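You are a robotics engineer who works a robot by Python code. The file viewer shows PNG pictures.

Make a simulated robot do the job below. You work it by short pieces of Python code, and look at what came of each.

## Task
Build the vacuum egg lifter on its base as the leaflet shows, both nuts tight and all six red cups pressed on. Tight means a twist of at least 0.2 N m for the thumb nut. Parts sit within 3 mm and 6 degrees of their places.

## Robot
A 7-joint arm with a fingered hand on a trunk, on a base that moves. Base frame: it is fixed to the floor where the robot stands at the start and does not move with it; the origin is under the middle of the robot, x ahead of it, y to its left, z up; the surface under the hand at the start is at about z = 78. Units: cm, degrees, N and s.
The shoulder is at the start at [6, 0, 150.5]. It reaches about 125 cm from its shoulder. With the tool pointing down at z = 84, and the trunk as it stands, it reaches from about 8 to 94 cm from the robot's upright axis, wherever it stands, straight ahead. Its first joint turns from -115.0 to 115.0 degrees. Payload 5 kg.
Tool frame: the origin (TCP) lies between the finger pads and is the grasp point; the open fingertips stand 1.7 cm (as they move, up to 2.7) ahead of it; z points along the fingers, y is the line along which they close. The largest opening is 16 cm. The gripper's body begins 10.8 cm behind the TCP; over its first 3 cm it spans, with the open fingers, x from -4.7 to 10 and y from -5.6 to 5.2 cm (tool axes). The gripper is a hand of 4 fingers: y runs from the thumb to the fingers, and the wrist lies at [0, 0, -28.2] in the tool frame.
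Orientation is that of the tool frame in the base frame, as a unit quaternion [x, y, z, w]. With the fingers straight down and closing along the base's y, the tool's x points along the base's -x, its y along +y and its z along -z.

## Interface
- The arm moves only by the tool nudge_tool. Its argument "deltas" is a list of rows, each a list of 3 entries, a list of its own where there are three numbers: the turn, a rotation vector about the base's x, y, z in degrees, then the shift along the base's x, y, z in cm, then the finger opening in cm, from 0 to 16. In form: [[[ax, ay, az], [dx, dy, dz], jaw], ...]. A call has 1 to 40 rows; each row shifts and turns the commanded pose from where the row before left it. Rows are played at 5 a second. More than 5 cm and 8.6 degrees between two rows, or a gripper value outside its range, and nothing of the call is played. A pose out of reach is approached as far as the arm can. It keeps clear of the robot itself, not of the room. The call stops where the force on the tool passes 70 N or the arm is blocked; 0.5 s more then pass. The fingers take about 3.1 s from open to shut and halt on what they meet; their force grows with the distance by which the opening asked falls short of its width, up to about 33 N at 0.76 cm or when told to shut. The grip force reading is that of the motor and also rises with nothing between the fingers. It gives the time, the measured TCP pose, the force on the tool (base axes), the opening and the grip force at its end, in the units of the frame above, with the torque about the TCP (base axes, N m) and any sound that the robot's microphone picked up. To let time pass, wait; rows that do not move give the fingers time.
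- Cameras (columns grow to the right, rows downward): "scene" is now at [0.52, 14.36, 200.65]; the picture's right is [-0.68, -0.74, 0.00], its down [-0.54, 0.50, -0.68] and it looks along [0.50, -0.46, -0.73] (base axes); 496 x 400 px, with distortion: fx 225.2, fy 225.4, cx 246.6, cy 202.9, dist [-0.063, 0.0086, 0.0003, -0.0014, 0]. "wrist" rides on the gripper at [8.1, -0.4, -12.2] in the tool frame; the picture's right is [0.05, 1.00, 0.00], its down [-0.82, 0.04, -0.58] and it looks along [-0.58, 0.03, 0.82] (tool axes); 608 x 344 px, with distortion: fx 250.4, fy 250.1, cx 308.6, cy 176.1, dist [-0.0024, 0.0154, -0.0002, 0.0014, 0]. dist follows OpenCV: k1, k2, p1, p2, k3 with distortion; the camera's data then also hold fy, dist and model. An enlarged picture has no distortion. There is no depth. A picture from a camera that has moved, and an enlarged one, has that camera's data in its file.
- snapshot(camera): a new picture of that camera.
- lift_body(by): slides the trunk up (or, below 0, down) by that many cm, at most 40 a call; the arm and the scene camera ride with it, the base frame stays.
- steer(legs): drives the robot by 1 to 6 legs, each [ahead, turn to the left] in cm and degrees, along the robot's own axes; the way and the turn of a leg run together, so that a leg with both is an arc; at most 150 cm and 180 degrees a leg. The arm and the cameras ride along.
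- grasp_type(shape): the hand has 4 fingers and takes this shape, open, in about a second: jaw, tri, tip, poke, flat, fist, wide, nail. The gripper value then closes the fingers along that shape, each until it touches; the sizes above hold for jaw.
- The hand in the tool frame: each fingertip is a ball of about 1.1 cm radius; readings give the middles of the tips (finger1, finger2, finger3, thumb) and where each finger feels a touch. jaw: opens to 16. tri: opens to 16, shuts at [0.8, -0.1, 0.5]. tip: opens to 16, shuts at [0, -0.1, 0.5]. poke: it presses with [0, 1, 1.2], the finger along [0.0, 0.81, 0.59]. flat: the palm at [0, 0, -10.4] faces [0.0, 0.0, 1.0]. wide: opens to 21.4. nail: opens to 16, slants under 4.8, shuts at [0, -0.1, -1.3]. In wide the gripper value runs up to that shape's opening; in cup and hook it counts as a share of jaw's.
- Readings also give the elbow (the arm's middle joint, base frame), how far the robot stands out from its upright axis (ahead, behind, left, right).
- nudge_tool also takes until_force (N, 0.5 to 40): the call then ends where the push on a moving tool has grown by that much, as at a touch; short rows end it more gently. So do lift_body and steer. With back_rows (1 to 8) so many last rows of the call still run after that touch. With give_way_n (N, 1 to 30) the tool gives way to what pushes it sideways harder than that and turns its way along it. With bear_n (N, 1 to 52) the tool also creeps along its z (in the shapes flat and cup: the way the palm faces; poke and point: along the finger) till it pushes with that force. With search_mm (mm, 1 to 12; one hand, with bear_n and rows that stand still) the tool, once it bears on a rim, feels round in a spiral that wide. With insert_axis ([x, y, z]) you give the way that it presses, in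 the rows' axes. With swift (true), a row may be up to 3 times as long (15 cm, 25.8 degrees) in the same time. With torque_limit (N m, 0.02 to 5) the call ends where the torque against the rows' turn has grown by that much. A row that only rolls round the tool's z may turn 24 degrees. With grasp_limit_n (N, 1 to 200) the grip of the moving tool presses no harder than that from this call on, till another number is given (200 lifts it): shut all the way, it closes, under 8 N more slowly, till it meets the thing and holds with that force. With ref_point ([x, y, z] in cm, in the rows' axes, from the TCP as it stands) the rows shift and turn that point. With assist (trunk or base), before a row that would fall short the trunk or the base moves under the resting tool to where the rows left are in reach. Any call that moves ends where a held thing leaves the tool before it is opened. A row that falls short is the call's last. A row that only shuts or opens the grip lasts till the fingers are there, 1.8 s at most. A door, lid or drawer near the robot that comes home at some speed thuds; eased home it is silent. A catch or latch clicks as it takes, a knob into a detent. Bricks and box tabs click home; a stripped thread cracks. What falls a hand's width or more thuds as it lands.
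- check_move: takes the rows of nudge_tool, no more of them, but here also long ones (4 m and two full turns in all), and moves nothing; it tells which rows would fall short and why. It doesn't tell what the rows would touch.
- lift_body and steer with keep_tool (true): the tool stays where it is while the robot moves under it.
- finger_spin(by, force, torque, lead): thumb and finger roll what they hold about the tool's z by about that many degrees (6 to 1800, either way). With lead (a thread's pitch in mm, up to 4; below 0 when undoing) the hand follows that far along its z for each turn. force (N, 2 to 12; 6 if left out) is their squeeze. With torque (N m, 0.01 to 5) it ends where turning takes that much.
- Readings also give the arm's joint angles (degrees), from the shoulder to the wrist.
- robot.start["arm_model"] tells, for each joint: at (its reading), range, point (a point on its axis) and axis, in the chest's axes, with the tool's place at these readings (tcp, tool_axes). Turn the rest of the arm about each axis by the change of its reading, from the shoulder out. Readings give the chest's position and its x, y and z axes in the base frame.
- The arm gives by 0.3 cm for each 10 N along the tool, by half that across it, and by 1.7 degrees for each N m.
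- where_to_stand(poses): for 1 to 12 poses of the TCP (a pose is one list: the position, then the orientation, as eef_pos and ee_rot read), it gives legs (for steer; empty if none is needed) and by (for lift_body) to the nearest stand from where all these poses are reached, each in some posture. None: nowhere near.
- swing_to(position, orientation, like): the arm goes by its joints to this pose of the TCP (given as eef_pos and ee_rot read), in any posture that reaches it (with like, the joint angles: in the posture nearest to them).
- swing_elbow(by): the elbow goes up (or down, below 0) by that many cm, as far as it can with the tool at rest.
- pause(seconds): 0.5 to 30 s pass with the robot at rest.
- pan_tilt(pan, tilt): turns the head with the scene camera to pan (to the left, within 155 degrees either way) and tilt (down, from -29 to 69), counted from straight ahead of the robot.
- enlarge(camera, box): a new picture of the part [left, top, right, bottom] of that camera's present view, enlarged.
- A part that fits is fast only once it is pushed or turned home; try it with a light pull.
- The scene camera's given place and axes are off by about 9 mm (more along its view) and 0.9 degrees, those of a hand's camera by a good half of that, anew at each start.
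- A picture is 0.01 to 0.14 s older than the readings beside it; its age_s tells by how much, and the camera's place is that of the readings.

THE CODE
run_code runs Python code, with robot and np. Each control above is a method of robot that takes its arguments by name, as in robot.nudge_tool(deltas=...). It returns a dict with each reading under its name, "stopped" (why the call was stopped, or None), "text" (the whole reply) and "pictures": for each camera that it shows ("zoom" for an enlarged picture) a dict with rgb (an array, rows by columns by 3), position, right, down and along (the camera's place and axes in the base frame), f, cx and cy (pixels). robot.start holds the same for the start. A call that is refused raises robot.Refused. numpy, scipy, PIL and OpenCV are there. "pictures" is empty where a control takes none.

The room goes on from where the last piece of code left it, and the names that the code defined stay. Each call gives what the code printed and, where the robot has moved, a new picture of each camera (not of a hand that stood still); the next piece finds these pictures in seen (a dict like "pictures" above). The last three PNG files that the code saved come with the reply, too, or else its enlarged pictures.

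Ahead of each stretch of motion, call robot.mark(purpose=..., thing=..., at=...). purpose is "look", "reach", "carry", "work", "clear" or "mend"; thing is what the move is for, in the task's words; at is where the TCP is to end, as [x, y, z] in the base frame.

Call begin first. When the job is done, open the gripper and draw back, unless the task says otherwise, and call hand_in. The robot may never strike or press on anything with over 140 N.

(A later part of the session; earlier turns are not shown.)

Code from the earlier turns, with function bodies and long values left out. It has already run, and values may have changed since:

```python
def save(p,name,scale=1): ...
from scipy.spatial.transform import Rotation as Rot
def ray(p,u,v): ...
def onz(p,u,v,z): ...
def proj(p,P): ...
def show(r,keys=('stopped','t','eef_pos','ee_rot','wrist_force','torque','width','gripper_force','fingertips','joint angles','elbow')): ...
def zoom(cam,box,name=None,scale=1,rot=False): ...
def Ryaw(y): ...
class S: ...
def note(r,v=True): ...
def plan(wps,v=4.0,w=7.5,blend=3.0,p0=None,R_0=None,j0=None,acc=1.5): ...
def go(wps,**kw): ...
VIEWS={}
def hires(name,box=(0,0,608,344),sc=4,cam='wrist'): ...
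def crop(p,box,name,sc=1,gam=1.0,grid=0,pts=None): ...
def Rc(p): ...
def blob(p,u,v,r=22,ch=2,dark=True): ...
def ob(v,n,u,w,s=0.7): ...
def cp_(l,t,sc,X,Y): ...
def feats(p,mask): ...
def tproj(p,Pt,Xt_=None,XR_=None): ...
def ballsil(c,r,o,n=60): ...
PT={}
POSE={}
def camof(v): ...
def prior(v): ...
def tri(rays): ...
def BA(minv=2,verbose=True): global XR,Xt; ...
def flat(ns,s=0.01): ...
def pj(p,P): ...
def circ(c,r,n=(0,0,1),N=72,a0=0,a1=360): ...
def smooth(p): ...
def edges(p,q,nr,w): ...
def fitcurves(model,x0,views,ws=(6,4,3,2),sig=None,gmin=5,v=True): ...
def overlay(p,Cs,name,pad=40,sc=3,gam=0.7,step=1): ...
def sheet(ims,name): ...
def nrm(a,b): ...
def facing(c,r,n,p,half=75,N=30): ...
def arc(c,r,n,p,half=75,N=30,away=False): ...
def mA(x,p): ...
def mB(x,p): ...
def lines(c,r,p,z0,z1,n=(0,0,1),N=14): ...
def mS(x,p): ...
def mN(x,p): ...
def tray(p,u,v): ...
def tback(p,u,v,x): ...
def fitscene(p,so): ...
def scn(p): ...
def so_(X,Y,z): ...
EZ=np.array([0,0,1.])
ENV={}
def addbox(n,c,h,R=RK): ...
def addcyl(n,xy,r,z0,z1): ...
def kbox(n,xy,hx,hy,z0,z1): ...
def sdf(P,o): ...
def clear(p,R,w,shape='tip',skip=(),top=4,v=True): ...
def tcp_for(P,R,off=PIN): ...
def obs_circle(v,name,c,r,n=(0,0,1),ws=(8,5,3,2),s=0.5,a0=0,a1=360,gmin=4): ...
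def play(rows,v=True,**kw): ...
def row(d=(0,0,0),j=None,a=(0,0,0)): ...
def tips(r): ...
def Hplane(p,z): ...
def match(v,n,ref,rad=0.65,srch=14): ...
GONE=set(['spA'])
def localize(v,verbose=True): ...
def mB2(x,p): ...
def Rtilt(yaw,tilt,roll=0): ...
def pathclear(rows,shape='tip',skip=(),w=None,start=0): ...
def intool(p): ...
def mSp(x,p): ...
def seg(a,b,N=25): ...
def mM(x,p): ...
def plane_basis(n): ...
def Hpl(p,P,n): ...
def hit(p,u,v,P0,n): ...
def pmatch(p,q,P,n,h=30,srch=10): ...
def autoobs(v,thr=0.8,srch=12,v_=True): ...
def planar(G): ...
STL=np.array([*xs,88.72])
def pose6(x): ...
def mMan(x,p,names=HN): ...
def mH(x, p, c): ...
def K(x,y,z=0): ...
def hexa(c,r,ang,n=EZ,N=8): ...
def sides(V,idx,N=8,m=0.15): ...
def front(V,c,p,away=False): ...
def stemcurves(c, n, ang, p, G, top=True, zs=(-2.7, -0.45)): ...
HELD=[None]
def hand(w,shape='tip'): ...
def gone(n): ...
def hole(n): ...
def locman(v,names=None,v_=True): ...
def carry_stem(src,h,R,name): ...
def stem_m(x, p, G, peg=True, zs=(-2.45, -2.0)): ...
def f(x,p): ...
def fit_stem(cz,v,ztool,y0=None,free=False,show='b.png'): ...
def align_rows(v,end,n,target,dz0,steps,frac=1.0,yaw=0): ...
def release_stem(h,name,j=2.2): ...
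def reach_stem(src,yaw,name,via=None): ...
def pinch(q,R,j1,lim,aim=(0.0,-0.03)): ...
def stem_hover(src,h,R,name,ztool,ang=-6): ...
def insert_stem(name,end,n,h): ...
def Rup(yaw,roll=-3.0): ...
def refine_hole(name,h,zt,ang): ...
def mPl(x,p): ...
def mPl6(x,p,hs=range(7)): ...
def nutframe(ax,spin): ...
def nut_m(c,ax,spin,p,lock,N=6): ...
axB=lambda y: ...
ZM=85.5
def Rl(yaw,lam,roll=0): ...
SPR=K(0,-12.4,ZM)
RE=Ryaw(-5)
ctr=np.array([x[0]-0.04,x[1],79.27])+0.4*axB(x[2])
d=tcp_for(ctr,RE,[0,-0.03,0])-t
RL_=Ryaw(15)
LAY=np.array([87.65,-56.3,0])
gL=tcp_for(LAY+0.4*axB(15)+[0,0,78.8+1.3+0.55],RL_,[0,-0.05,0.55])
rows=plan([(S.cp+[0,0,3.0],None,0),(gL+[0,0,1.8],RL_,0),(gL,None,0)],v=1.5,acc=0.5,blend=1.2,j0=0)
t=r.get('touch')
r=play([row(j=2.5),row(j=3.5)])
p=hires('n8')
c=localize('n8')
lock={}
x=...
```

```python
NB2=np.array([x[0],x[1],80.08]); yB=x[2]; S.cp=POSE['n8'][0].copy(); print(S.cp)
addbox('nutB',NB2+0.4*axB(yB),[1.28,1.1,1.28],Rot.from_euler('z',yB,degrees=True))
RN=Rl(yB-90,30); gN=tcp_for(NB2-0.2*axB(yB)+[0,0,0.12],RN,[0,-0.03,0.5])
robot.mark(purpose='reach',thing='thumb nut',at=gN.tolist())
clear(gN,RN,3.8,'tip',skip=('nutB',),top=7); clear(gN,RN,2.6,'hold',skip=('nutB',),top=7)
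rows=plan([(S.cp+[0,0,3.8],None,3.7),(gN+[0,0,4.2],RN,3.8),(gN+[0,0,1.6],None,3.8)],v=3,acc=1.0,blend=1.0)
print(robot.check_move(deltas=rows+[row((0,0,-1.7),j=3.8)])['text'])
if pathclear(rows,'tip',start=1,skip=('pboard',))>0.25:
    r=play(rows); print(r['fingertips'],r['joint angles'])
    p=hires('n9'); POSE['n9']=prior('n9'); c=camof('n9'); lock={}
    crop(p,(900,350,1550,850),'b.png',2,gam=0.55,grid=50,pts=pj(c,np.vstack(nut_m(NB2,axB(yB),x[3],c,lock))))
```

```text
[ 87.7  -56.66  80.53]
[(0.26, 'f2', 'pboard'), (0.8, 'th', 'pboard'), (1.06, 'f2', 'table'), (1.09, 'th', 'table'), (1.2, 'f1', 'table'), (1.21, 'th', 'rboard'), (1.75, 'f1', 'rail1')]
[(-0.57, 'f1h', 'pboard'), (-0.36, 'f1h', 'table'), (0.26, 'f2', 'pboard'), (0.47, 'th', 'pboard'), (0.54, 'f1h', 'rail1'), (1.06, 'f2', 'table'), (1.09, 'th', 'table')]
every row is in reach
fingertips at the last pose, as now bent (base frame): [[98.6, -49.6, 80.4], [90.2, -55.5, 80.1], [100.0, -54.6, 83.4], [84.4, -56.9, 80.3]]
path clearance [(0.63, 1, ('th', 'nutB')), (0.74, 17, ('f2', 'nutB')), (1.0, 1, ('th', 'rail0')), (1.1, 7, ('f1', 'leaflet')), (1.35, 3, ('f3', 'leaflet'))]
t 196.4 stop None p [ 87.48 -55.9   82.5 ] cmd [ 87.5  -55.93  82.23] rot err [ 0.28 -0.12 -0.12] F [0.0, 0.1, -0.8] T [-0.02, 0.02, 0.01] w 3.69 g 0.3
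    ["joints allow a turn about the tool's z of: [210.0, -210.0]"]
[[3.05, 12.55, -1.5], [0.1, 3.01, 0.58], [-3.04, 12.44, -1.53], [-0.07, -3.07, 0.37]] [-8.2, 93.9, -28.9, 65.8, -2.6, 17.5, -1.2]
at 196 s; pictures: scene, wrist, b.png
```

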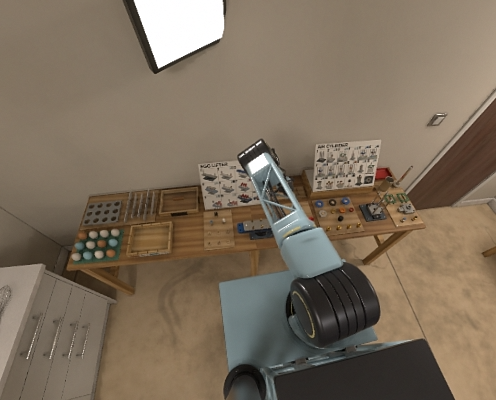

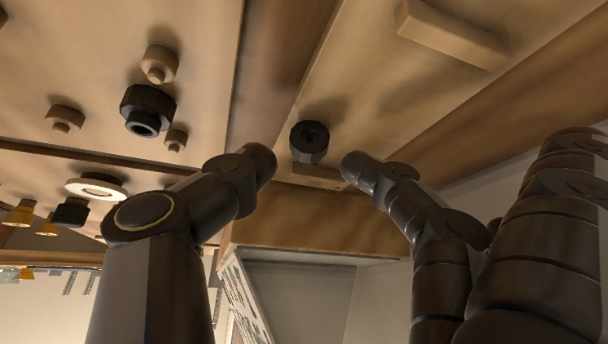

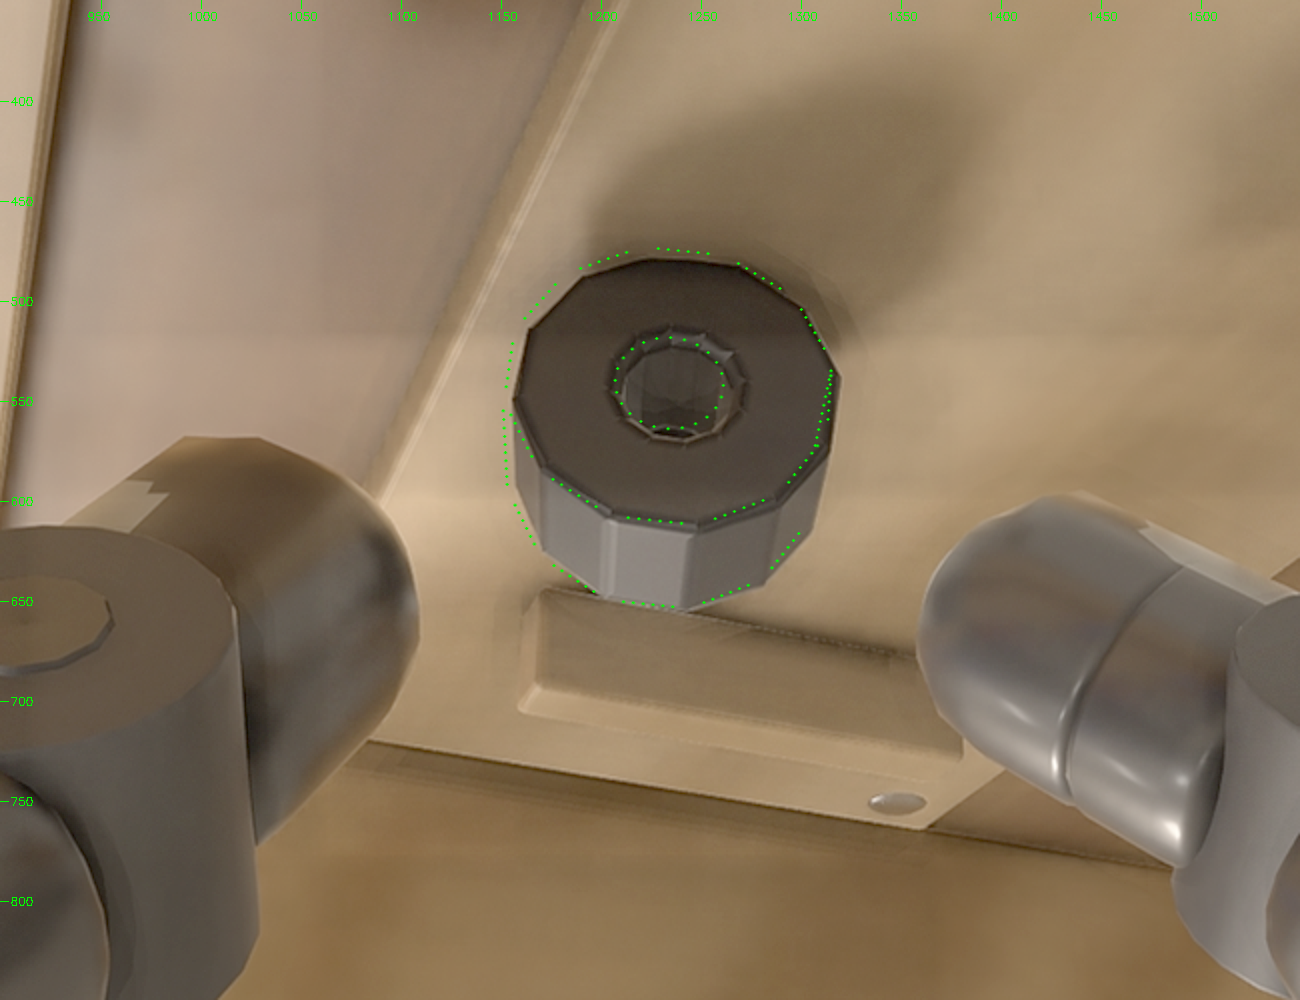

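```python
d=RN.apply([0,0.06,0])
rows=[row(d+[0,0,-0.7]),row((0,0,-0.5)),row((0,0,-0.25))]+[row((0,0,-0.1))]*5
r=play(rows,until_force=2); tips(r)
p=hires('n10',(220,100,400,230),6); a=crop(p,(250,150,850,650),None,1.1,gam=0.55,pts=pj(intool(p),seg([0,-1.7,0.5],[0,1.7,0.5],18)))
sheet([a],'a.png')
```

```text
t 198.6 stop stopped in row 8: the force on the tool changed by as much as was asked; the commanded pose now lies on the row's line, as far along as the tool got p [ 87.63 -55.86  80.82] cmd [ 87.63 -55.86  80.82] rot err [ 0.37 -0.18 -0.1 ] F [0.3, -0.1, 0.6] T [-0.02, -0.1, 0.01] w 3.74 g 0.1
    ['touch: [-, [0.63, 2.83, 1.95], -, -]', "joints allow a turn about the tool's z of: [200.0, -210.0]", "stopped in row 8: the force on the tool changed by as much as was asked; the commanded pose now lies on the row's line, as far along as the tool got"]
tips [0.1, 3.01, 0.58] [-0.07, -3.07, 0.37] touch [None, [0.63, 2.83, 1.95], None, None]
at 199 s; pictures: scene, wrist, a.png
```

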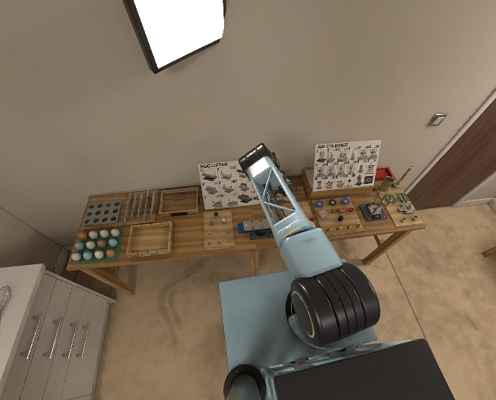

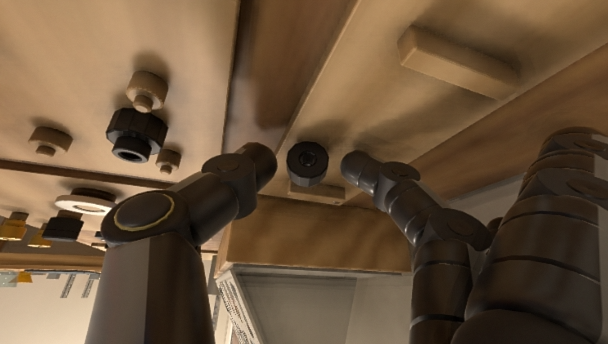

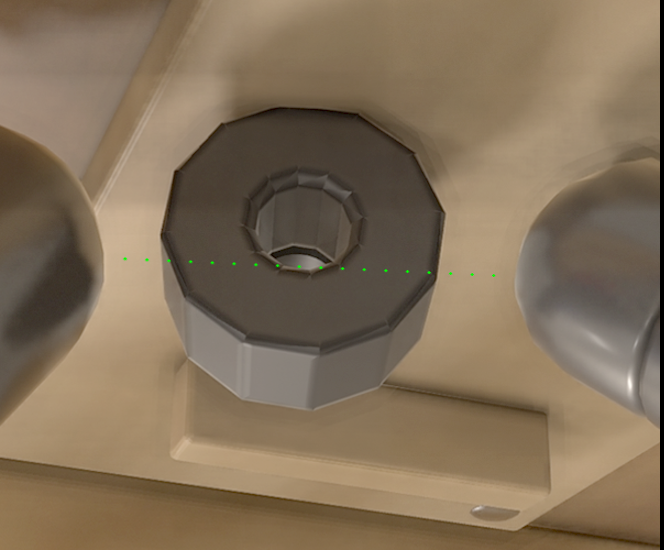

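```python
r=play([row((0,0,0.02),j=3.0),row(j=0)],grasp_limit_n=7); tips(r)
robot.mark(purpose='carry',thing='thumb nut',at=(SPR+[0,0,2]).tolist())
t=r.get('touch')
if t and t[1] and t[3]:
    r=play([row((0,0,0.4)),row((0,0,0.9)),row((-0.3,0,1.1)),row((-0.3,0,0.6))]); tips(r); print(r['fingertips'])
p=hires('n11',(220,100,400,230),6); ct=intool(p); lock={}
ax0=RN.inv().apply(axB(yB)); print(ax0)
def fit_nut_tool(p,c0,ax0,spin0,show='a.png',ws=(14,10,6,4,2),sc=2.2):
    ct=intool(p); ax0=np.array(ax0,float)/np.linalg.norm(ax0); best=None
    a=np.cross(ax0,[0,1,0]); a/=np.linalg.norm(a); b=np.cross(ax0,a)
    f=lambda x: (np.array(x[:3]),(lambda v:v/np.linalg.norm(v))(ax0+np.radians(x[3])*a+np.radians(x[4])*b))
    for sp in spin0:
        lock={}; m=lambda x,p,lock=lock: nut_m(*f(x),x[5],p,lock)
        x=fitcurves(m,[*c0,0,0,sp],[ct],ws=ws,gmin=2.5,v=False)
        e=np.concatenate([(lambda q:edges(ct,q,(lambda tg:np.stack([tg[:,1],-tg[:,0]],1)/np.linalg.norm(tg,axis=1)[:,None])(np.gradient(q,axis=0)),1)[1])(pj(ct,C)) for C in m(x,ct)])
        s_=np.minimum(e,15).mean()
        if best is None or s_>best[0]: best=(s_,x,m)
    s_,x,m=best; c,ax=f(x); print('score',round(s_,1),'head centre in tool',c,'axis',ax,'spin',round(x[5],1))
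    if show: overlay(ct,m(x,ct),show,sc=sc,pad=70,gam=0.5)
    return c,ax,x[5]
cN,aN,spN=fit_nut_tool(p,np.array([0,-0.03,0.5])+RN.inv().apply(0.2*axB(yB)+[0,0,-0.27]),ax0,[-10,0,10])
```

```text
t 200.2 stop None p [ 87.62 -55.84  80.8 ] cmd [ 87.63 -55.86  80.84] rot err [ 0.28 -0.12 -0.12] F [-0.8, 0.2, 0.3] T [0.0, -0.02, -0.01] w 2.28 g 6.8
    ['touch: [-, [0.04, 1.05, 0.47], -, [-0.05, -1.29, 0.37]]', "joints allow a turn about the tool's z of: [200.0, -210.0]"]
tips [-0.08, 2.03, 0.54] [-0.07, -2.27, 0.31] touch [None, [0.04, 1.05, 0.47], None, [-0.05, -1.29, 0.37]]
t 201.5 stop None p [ 86.99 -55.86  83.71] cmd [ 87.03 -55.86  83.84] rot err [ 0.37 -0.18 -0.1 ] F [-0.5, 1.0, -0.2] T [0.0, -0.03, -0.02] w 2.19 g 7.4
    ['touch: [-, [0.03, 1.22, 0.56], -, [0.02, -1.2, 0.44]]', "joints allow a turn about the tool's z of: [220.0, -210.0]"]
tips [-0.08, 2.03, 0.54] [-0.08, -2.35, 0.45] touch [None, [0.03, 1.22, 0.56], None, [0.02, -1.2, 0.44]]
[[3.01, 9.49, 0.48], [-0.08, 2.03, 0.54], [-2.94, 9.47, 0.45], [-0.08, -2.35, 0.45]]
[-0.87  0.    0.5 ]
score 13.3 head centre in tool [-0.15 -0.06  0.85] axis [-0.85 -0.02  0.53] spin 5.3
at 202 s; pictures: scene, wrist, a.png
```

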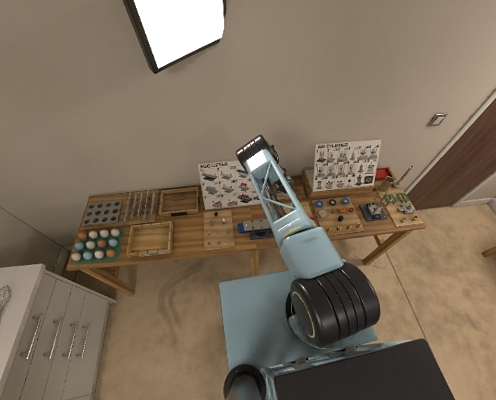

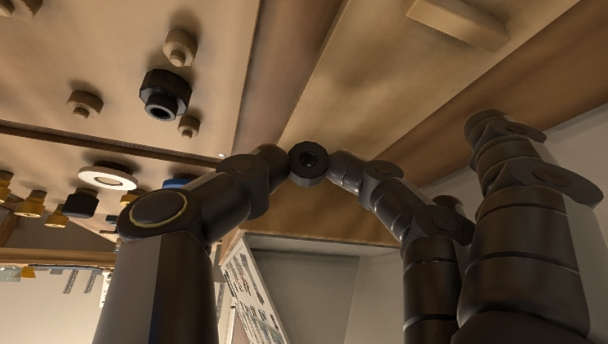

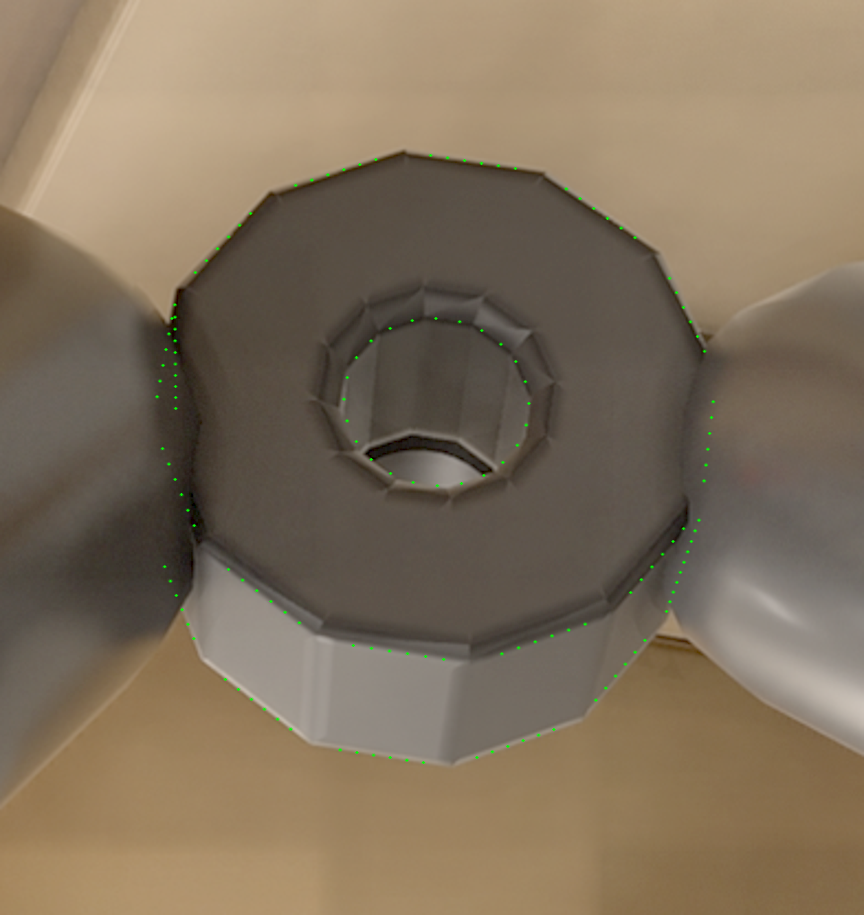

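```python
del ENV['nutB']
HELD[0]=np.array([(*cN,1.3),(*(cN+1.0*aN),0.5)])
RS=Rl(-93,-58.5); print(RS.apply(aN))
gS=SPR+[0,0,1.5+0.9]-RS.apply(cN)
rows=plan([(S.cp+[-4,0,6],None,0),(gS+[5,-5,5.5],Rl(-90,-40),0),(gS+[0,0,2.5],RS,0),(gS,None,0)],v=3,w=7,acc=0.8,blend=2.5)
print(len(rows),robot.check_move(deltas=rows+[row((0,0,-1.0))])['text'])
if pathclear(rows,'hold',w=2.5,start=0)>0.4:
    r=play(rows); tips(r); print(r['joint angles'],r['elbow'])
    p=hires('n12'); autoobs('n12'); c=localize('n12')
    crop(p,(0,0,2432,1376),'a.png',0.6,grid=100,pts=pj(c,np.vstack([PT[n] for n in PT if n not in GONE])))
    p=hires('n12z',(220,100,400,230),6); cN,aN,spN=fit_nut_tool(p,cN,aN,[spN],show='b.png')
    t,R=POSE['n12']; print('boss end',t+R.apply(cN+1.5*aN),'axis',R.apply(aN),'spot',SPR)
```

```text
[-0.02  0.01 -1.  ]
20 every row is in reach
fingertips at the last pose, as now bent (base frame): [[75.4, -42.6, 89.6], [67.8, -43.7, 87.0], [75.2, -45.8, 84.5], [63.5, -43.6, 87.1]]
path clearance [(0.9, 19, ('held', 'mani')), (1.03, 19, ('held', 'gplate')), (1.5, 19, ('f2', 'gplate')), (1.56, 19, ('th', 'mani')), (1.57, 19, ('th', 'gplate'))]
t 206.0 stop None p [ 65.79 -44.2   88.41] cmd [ 65.84 -44.11  88.47] rot err [ 0.29  0.29 -0.18] F [0.1, -0.2, 0.1] T [-0.01, 0.0, 0.01] w 2.19 g 6.9
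    ['touch: [-, [0.02, 1.0, 0.56], -, [0.01, -1.26, 0.43]]', "joints allow a turn about the tool's z of: [250.0, -110.0]"]
tips [-0.08, 2.03, 0.54] [-0.08, -2.35, 0.45] touch [None, [0.02, 1.0, 0.56], None, [0.01, -1.26, 0.43]]
[59.3, 96.9, 33.2, 77.1, 4.7, 53.2, -49.8] [39.13, -71.83, 141.17]
n12 matched ['L1', 'L2', 'L12', 'L16', 'L17', 'L18', 'L20', 'L24', 'L25', 'L31', 'L34', 'L35', 'L37']
n12 pose [ 65.9  -44.1   88.34] d [ 0.02  0.05 -0.07 -0.01  0.02 -0.01] n 13 rms 0.19 []
score 13.0 head centre in tool [-0.15 -0.07  0.87] axis [-0.85 -0.01  0.52] spin 6.0
boss end [ 65.84 -43.42  86.26] axis [-0.02  0.   -1.  ] spot [ 65.81 -43.46  85.5 ]
at 206 s; pictures: scene, wrist, a.png, b.png
```

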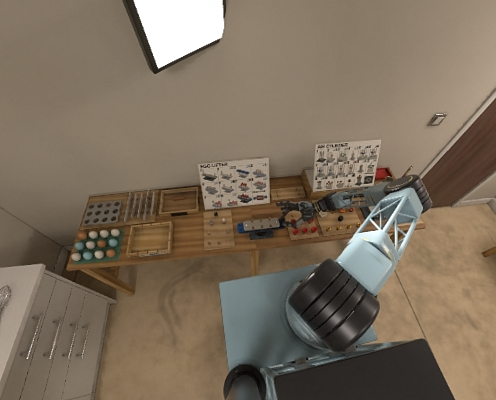

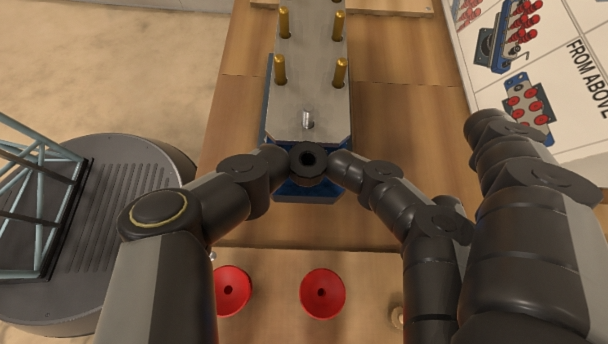

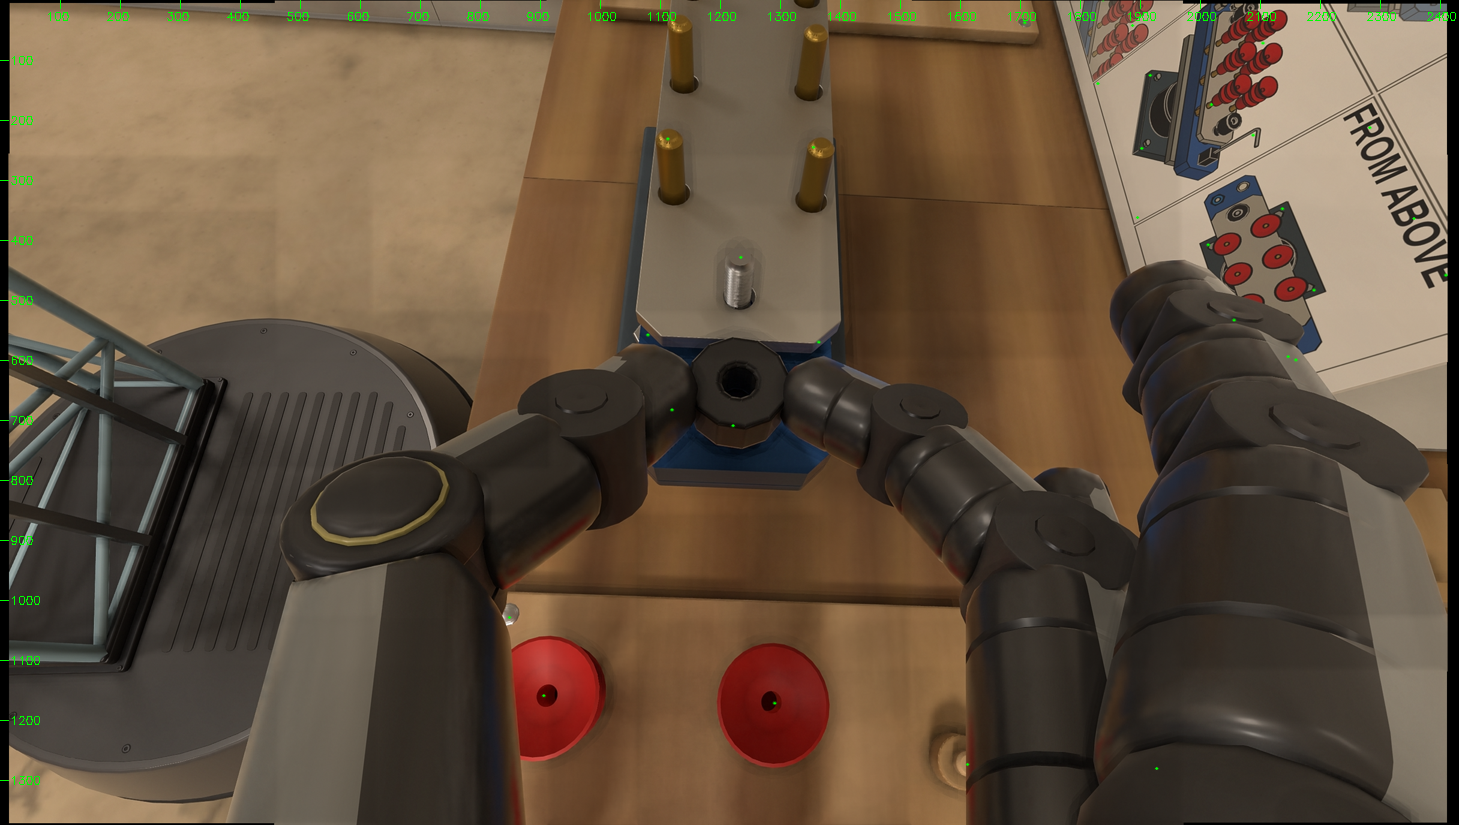

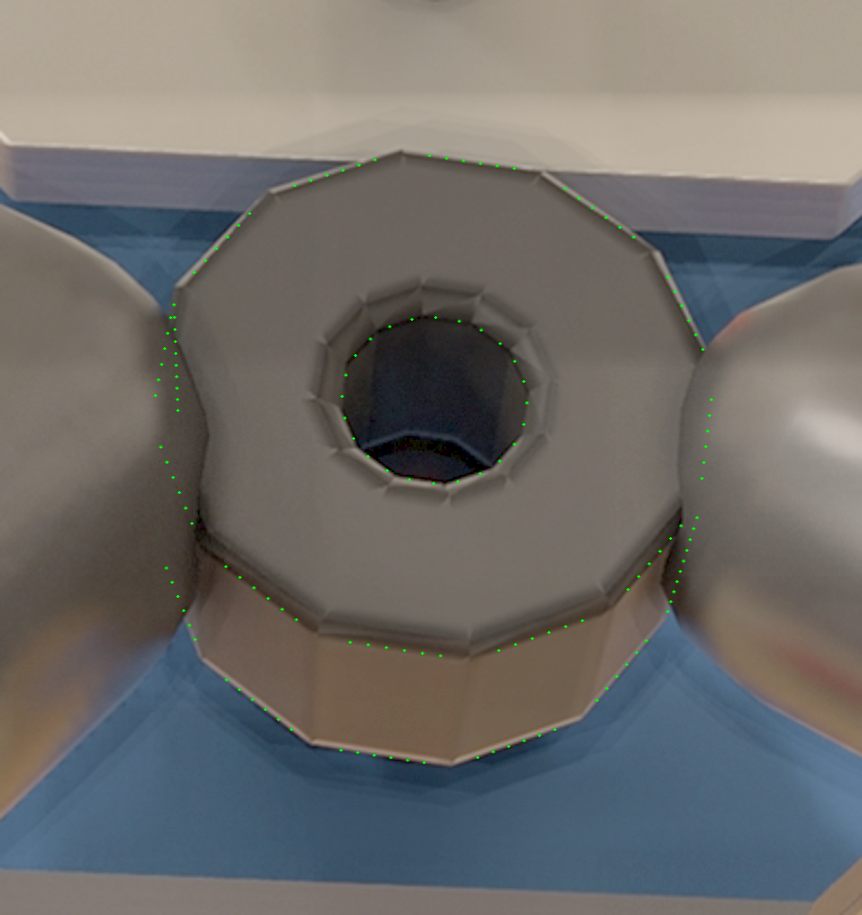

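```python
S.cp=POSE['n12'][0].copy()
r=play([row((0,-0.04,-0.3)),row((0,0,-0.2))]+[row((0,0,-0.1))]*7,until_force=2); tips(r)
robot.mark(purpose='clear',thing='thumb nut',at=S.cp.tolist())
r=play([row(j=2.8),row(j=3.8)]); tips(r); HELD[0]=None
p=hires('n13'); autoobs('n13'); c=localize('n13'); lock={}
x=fitcurves(lambda x,p:nut_m([x[0],x[1],ZM+1.5],-EZ,x[2],p,lock),[*SPR[:2],0],[c],ws=(14,10,6,3,2),gmin=3)
crop(p,(900,400,1550,900),'b.png',2,gam=0.55,grid=50,pts=pj(c,np.vstack(nut_m([x[0],x[1],ZM+1.5],-EZ,x[2],c,lock))))
```

```text
t 208.0 stop stopped in row 8: the force on the tool changed by as much as was asked; the commanded pose now lies on the row's line, as far along as the tool got p [ 65.89 -44.25  87.58] cmd [ 65.89 -44.25  87.58] rot err [ 0.11  0.33 -0.25] F [-0.1, 0.2, 0.8] T [-0.02, 0.03, -0.03] w 2.23 g 6.6
    ['touch: [-, [0.01, 1.11, 0.57], -, [0.06, -1.29, 0.44]]', "joints allow a turn about the tool's z of: [250.0, -100.0]", "stopped in row 8: the force on the tool changed by as much as was asked; the commanded pose now lies on the row's line, as far along as the tool got"]
tips [-0.08, 2.03, 0.54] [-0.08, -2.35, 0.45] touch [None, [0.01, 1.11, 0.57], None, [0.06, -1.29, 0.44]]
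t 209.7 stop None p [ 65.9  -44.24  87.55] cmd [ 65.89 -44.25  87.58] rot err [ 0.11  0.33 -0.25] F [0.5, 0.8, 0.7] T [0.01, 0.01, -0.02] w 3.88 g 0.1
    ['mean force: [-0.05, -0.14, 0.37]', "joints allow a turn about the tool's z of: [250.0, -100.0]"]
tips [-0.09, 2.9, 0.62] [0.07, -3.24, 0.32] touch None
n13 matched ['L1', 'L16', 'L17', 'L19', 'L20', 'L24', 'L25', 'L31', 'L34', 'L35', 'L37']
n13 pose [ 65.91 -44.11  87.5 ] d [-0.02  0.09 -0.04 -0.    0.01  0.02] n 11 rms 0.19 []
fit [65.868, -43.448, 8.726] med 0.63
at 210 s; pictures: scene, wrist, b.png
```

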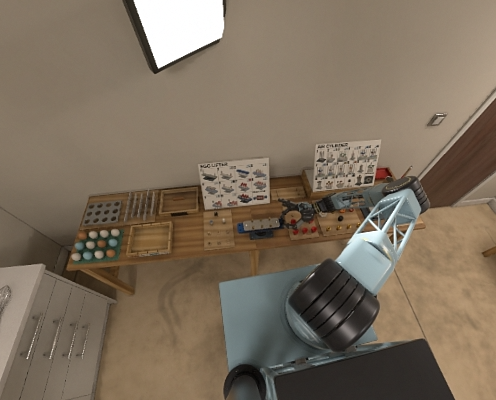

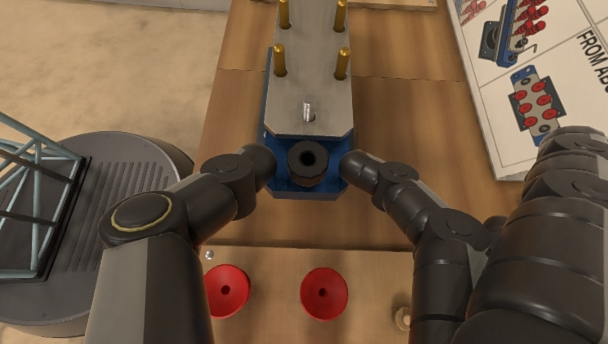

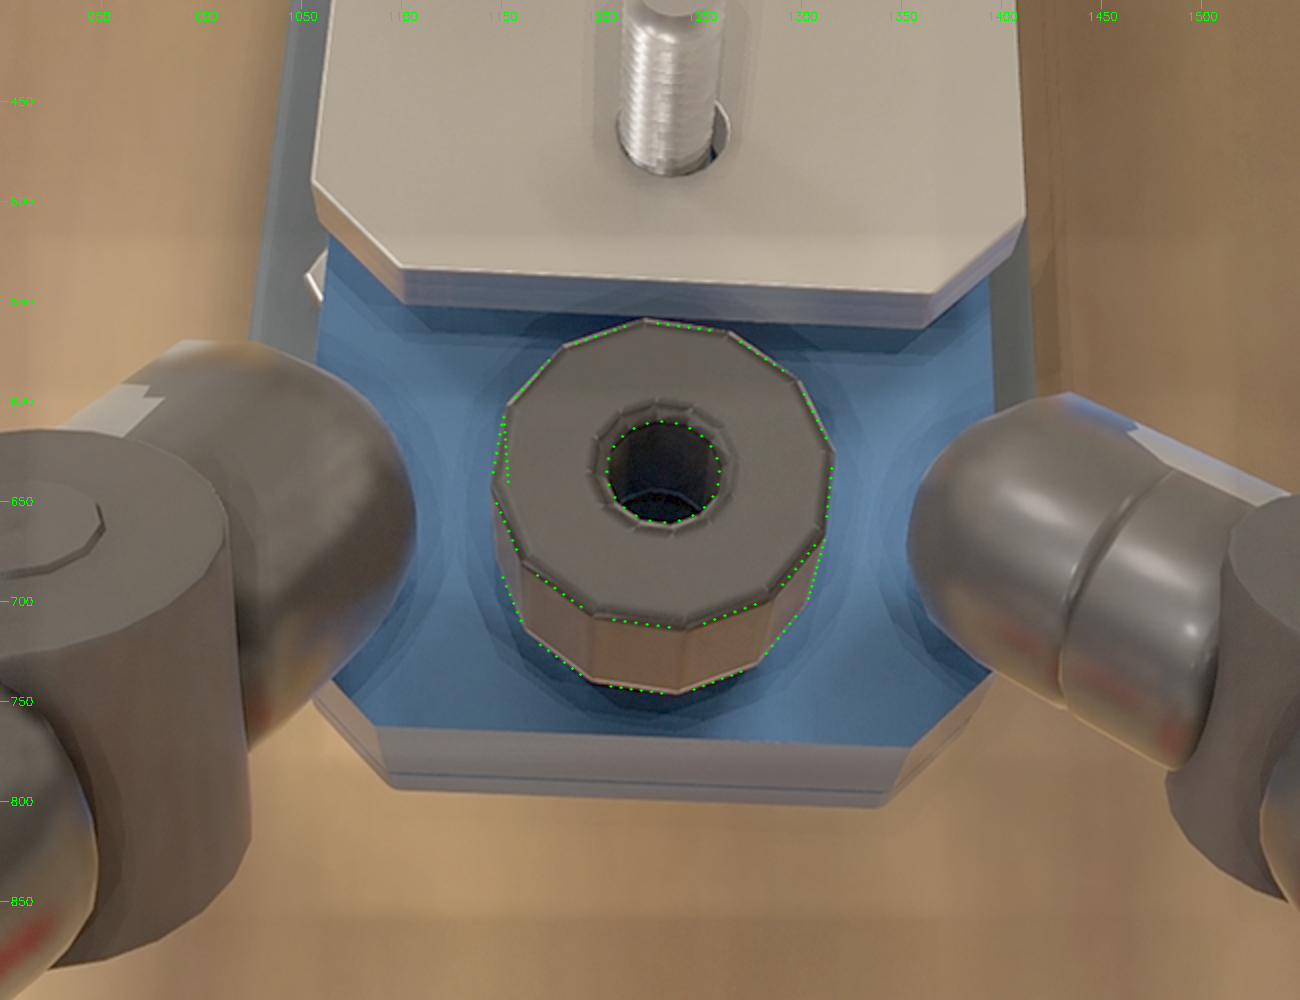

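```python
NS=np.array([x[0],x[1],ZM+1.5]); S.cp=POSE['n13'][0].copy()
RV=Ryaw(-93); gV=tcp_for(NS+[0,0,0.2],RV,[0,-0.05,0.5])
robot.mark(purpose='reach',thing='thumb nut',at=gV.tolist())
rows=plan([((S.cp+gV)/2+[0,0,1.0],Rl(-93,-30),4.2),(gV+[0,0,0.5],RV,4.0),(gV,None,3.7)],v=3,w=6,acc=1.0,blend=0.2)
if pathclear(rows,'tip')>0.2:
    r=play(rows); tips(r); print(r['joint angles'])
    p=hires('n14'); autoobs('n14'); c=localize('n14'); lock={}
    x=fitcurves(lambda x,p:nut_m([x[0],x[1],ZM+1.5],-EZ,x[2],p,lock),x,[c],ws=(10,6,3,2),gmin=3)
    crop(p,(900,400,1550,900),'b.png',2,gam=0.55,grid=50,pts=np.vstack([pj(c,np.vstack(nut_m([x[0],x[1],ZM+1.5],-EZ,x[2],c,lock))),pj(intool(p),seg([0,-1.7,0.5],[0,1.7,0.5],18))]))
    t,R=POSE['n14']; q=R.inv().apply([x[0],x[1],ZM+1.5]-t); print('head centre in tool',q)
```

```text
path clearance [(0.55, 12, ('f2', 'mani')), (0.6, 12, ('th', 'mani')), (0.94, 12, ('th', 'gplate')), (1.03, 12, ('f2', 'gplate')), (2.6, 12, ('th', 'bossR'))]
t 212.8 stop None p [ 65.78 -43.38  87.79] cmd [ 65.92 -43.45  87.7 ] rot err [ 0.32 -0.01 -0.24] F [0.1, -0.5, -0.3] T [-0.06, -0.06, 0.01] w 3.59 g 0.1
    ["joints allow a turn about the tool's z of: [250.0, -230.0]"]
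tips [0.04, 2.89, 0.63] [0.01, -3.11, 0.41] touch None
[13.0, 72.4, -0.2, 104.6, 8.8, 3.1, -18.8]
n14 matched ['pegS2']
n14 pose [ 65.88 -43.46  87.69] d [-0.03  0.01 -0.03  0.01  0.01 -0.01] n 1 rms 0.15 []
fit [65.852, -43.449, 8.955] med 0.31
head centre in tool [ 0.01 -0.02  0.69]
at 213 s; pictures: scene, wrist, b.png
```

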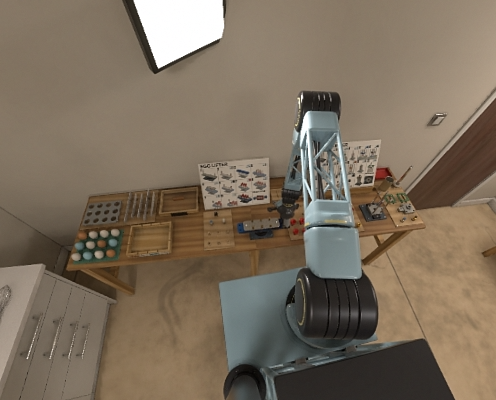

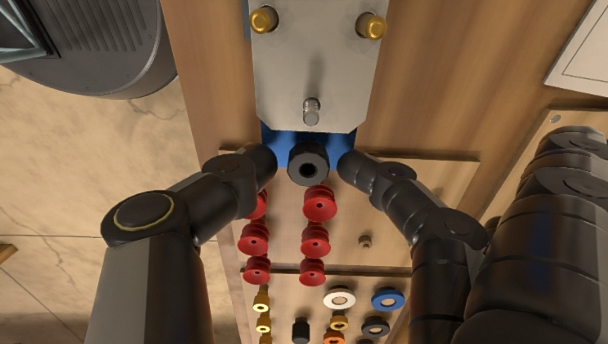

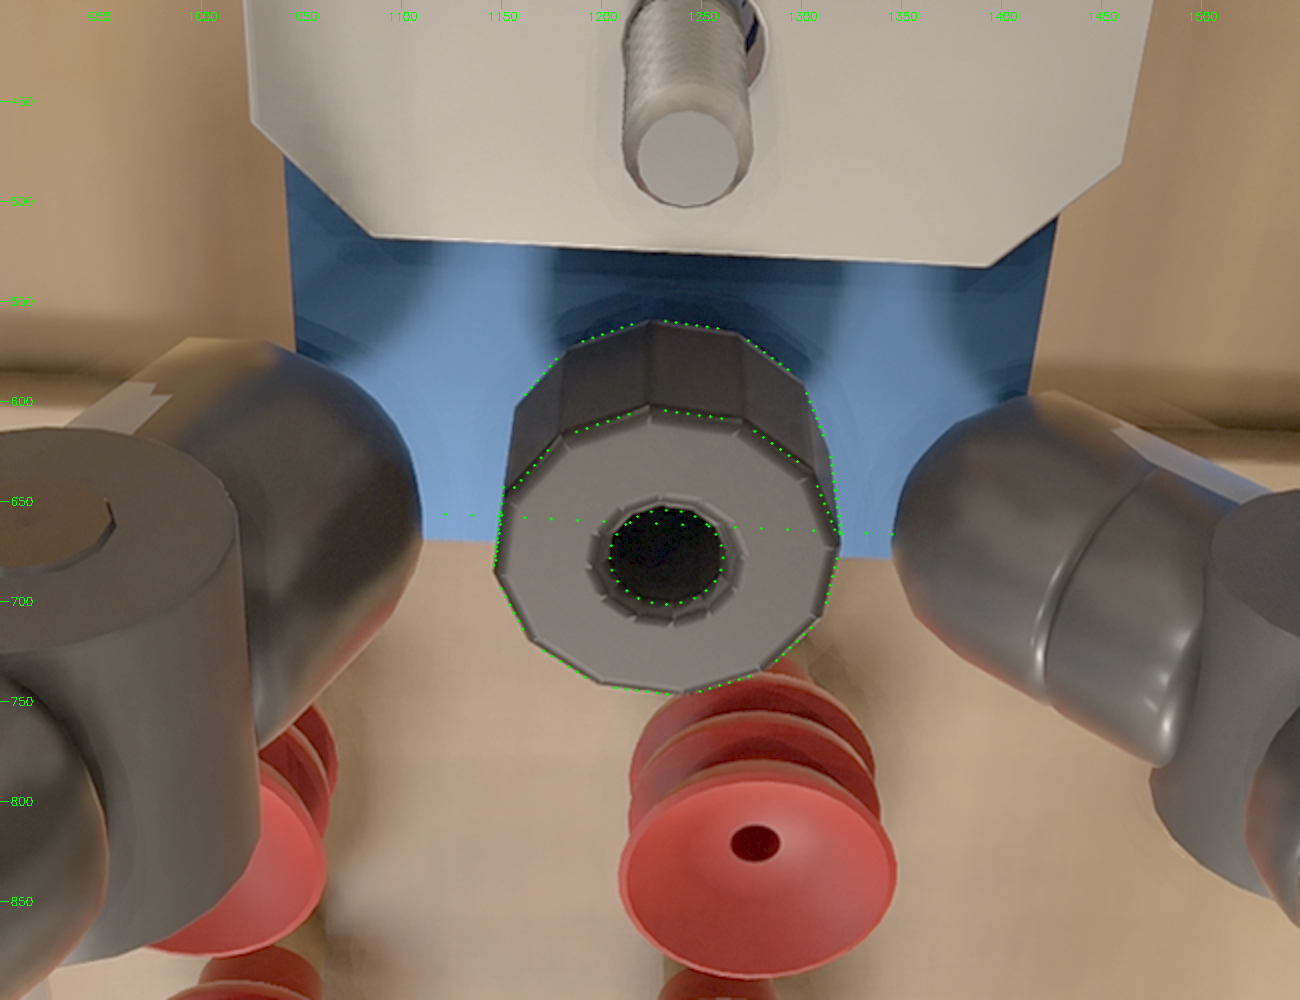

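```python
def nut_to_stud(ST,yaw,name,q,R):
    cN=np.array([0.0,-0.03,q[2]])
    if not pinch(q,R,3.0,7,aim=(0,-0.03)): return
    HELD[0]=np.array([(*cN,1.3),(*(cN+[0,0,1.0]),0.5)])
    R2=Ryaw(yaw); tgt=np.array([ST[0],ST[1],88.75+0.7+1.5])-R2.apply(cN)
    robot.mark(purpose='carry',thing='thumb nut',at=(tgt-[0,0,0.9]).tolist())
    rows=plan([(np.r_[S.cp[:2],93.2],None,0),(np.r_[tgt[:2],93.4],R2,0),(tgt,None,0)],v=3,acc=0.7,blend=1.6)
    if pathclear(rows,'hold',w=2.5,start=2)<0.4: print('NOT MOVED'); return
    r=play(rows); tips(r); print(r['joint angles'])
    p=hires(name); locman(name,['mN0','mF0']); autoobs(name); c=localize(name)
    crop(p,(0,0,2432,1376),'a.png',0.6,grid=100,pts=pj(c,np.vstack([PT[n] for n in PT if n not in GONE]+lines(ST,0.4,c,-1.7,-0.3))))
    p=hires(name+'z',(250,100,370,200),6); POSE[name+'z']=POSE[name]; return cN
S.cp=POSE['n14'][0].copy()
cN=nut_to_stud(STL,-90,'n15',q,RV)
c2_,a2_,sp2=fit_nut_tool(VIEWS['n15z'],cN,[0,0,1],[-10,0,10],show='b.png')
```

```text
t 214.7 stop None p [ 65.8  -43.39  87.76] cmd [ 65.88 -43.45  87.69] rot err [ 0.25  0.07 -0.24] F [0.6, 0.8, -0.2] T [0.0, 0.01, 0.01] w 2.08 g 6.7
    ['touch: [-, [-0.03, 1.28, 0.6], -, [-0.05, -1.22, 0.38]]', "joints allow a turn about the tool's z of: [250.0, -230.0]"]
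tips [0.0, 2.0, 0.64] [-0.02, -2.33, 0.46] touch [None, [-0.03, 1.28, 0.6], None, [-0.05, -1.22, 0.38]]
path clearance [(0.7, 13, ('held', 'stL')), (1.98, 13, ('f2', 'stL')), (1.99, 2, ('held', 'stR')), (2.0, 13, ('th', 'stL')), (2.01, 2, ('held', 'gplate'))]
t 218.0 stop None p [ 66.83 -22.32  91.81] cmd [ 67.01 -22.3   91.64] rot err [ 0.16  0.16 -0.49] F [0.1, -0.2, 0.3] T [0.02, 0.02, 0.01] w 2.01 g 7.2
    ['touch: [-, [-0.02, 1.21, 0.62], -, [-0.03, -1.21, 0.36]]', "joints allow a turn about the tool's z of: [230.0, -250.0]"]
tips [0.0, 2.0, 0.64] [-0.02, -2.33, 0.46] touch [None, [-0.02, 1.21, 0.62], None, [-0.03, -1.21, 0.36]]
[-10.0, 67.9, -1.4, 107.6, 16.6, 4.8, -6.6]
holes ['mN0', 'mF0']
n15 matched ['nutA', 'pegN1', 'pegN2', 'pegS2', 'L12', 'L13', 'L17', 'L18', 'L24', 'L28', 'L34', 'riv0', 'riv1']
n15 pose [ 66.92 -22.32  91.65] d [-0.03  0.   -0.07 -0.08  0.08 -0.04] n 15 rms 0.98 [('pegN1', np.float64(3.4))]
score 12.5 head centre in tool [-0.08 -0.02  0.83] axis [-0.   -0.01  1.  ] spin 5.7
at 218 s; pictures: scene, wrist, a.png, b.png
```

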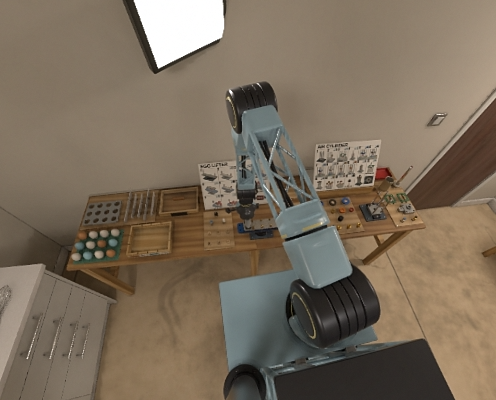

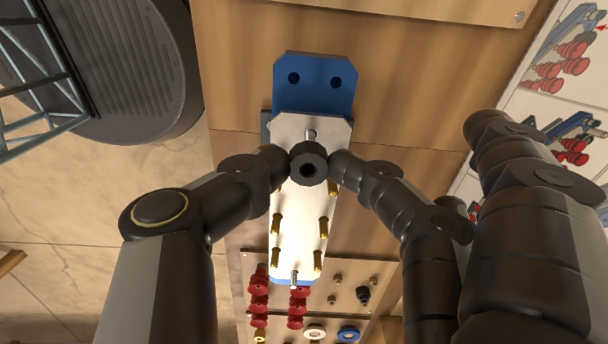

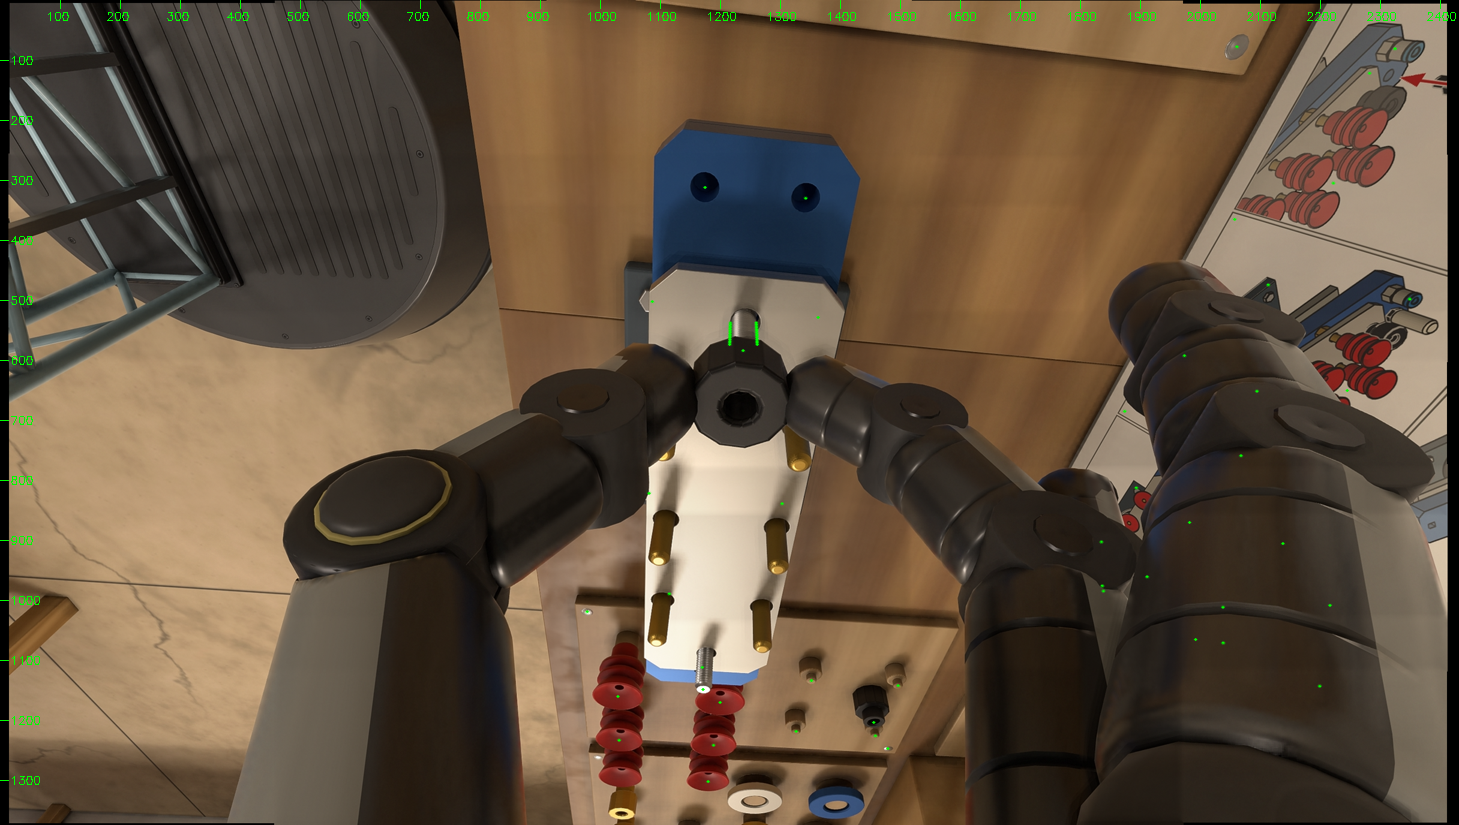

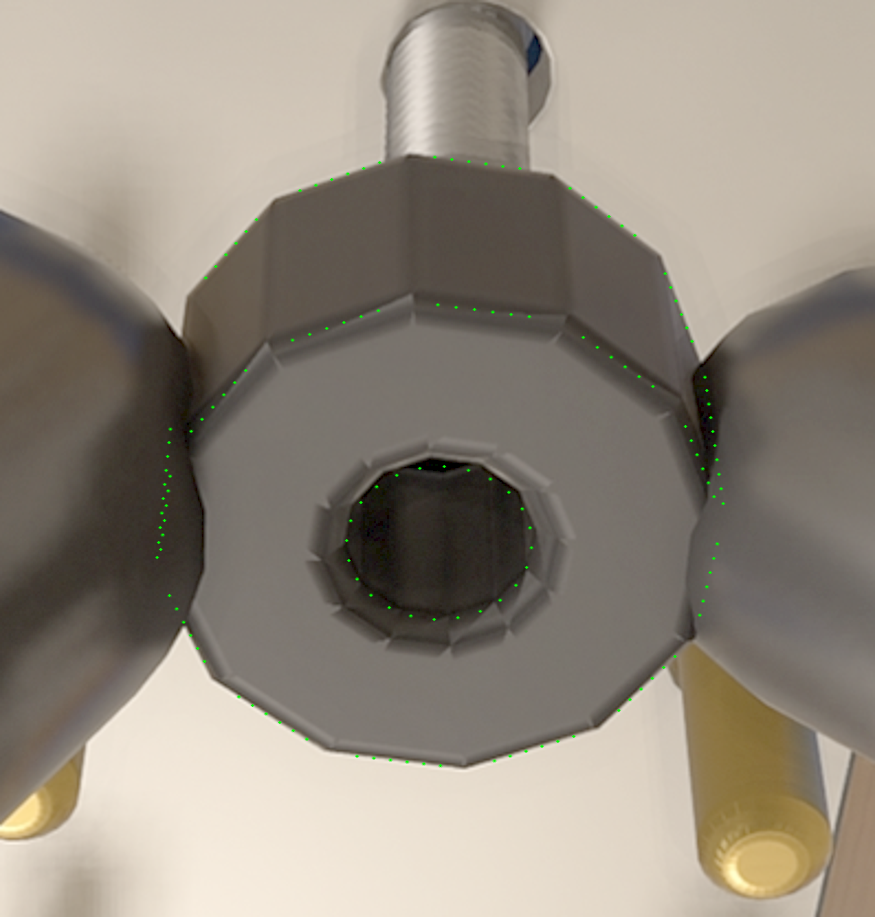

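```python
t,R=POSE['n15']; S.cp=t.copy(); cN=np.array([-0.01,-0.02,0.72]); end=t+R.apply(cN+[0,0,1.5]); d=STL-end; print(end,d)
rows=[row((d[0],d[1],-0.3)),row((0,0,-0.2))]+[row((0,0,-0.12))]*12
r=play(rows,until_force=3); tips(r); print('boss end z',r['eef_pos'][2]-2.22)
p=hires('n16'); locman('n16',['mN0','mF0']); autoobs('n16'); c=localize('n16')
p=hires('n16z',(250,100,370,200),6); fit_nut_tool(p,c2_,a2_,[sp2],show='b.png')
```

```text
[ 66.89 -22.33  89.43] [ 0.1   0.03 -0.71]
t 221.2 stop None p [ 67.01 -22.2   89.71] cmd [ 67.01 -22.29  89.71] rot err [ 0.16  0.16 -0.49] F [-0.7, -0.5, -0.2] T [0.02, 0.0, 0.01] w 2.0 g 7.0
    ['touch: [-, [-0.02, 1.15, 0.55], -, [-0.04, -1.23, 0.4]]', "joints allow a turn about the tool's z of: [230.0, -250.0]"]
tips [0.0, 2.0, 0.64] [-0.02, -2.33, 0.46] touch [None, [-0.02, 1.15, 0.55], None, [-0.04, -1.23, 0.4]]
boss end z 87.49
holes ['mN0', 'mF0']
n16 matched ['nutA', 'pegN1', 'pegN2', 'pegS2', 'L18', 'L24', 'L34', 'riv0', 'riv1']
n16 pose [ 67.07 -22.29  89.69] d [ 0.   -0.05 -0.03 -0.1   0.05 -0.03] n 11 rms 1.29 [('pegN1', np.float64(3.8))]
score 12.0 head centre in tool [-0.09 -0.02  0.83] axis [-0.01 -0.02  1.  ] spin 5.7
at 221 s; pictures: scene, wrist, b.png
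```

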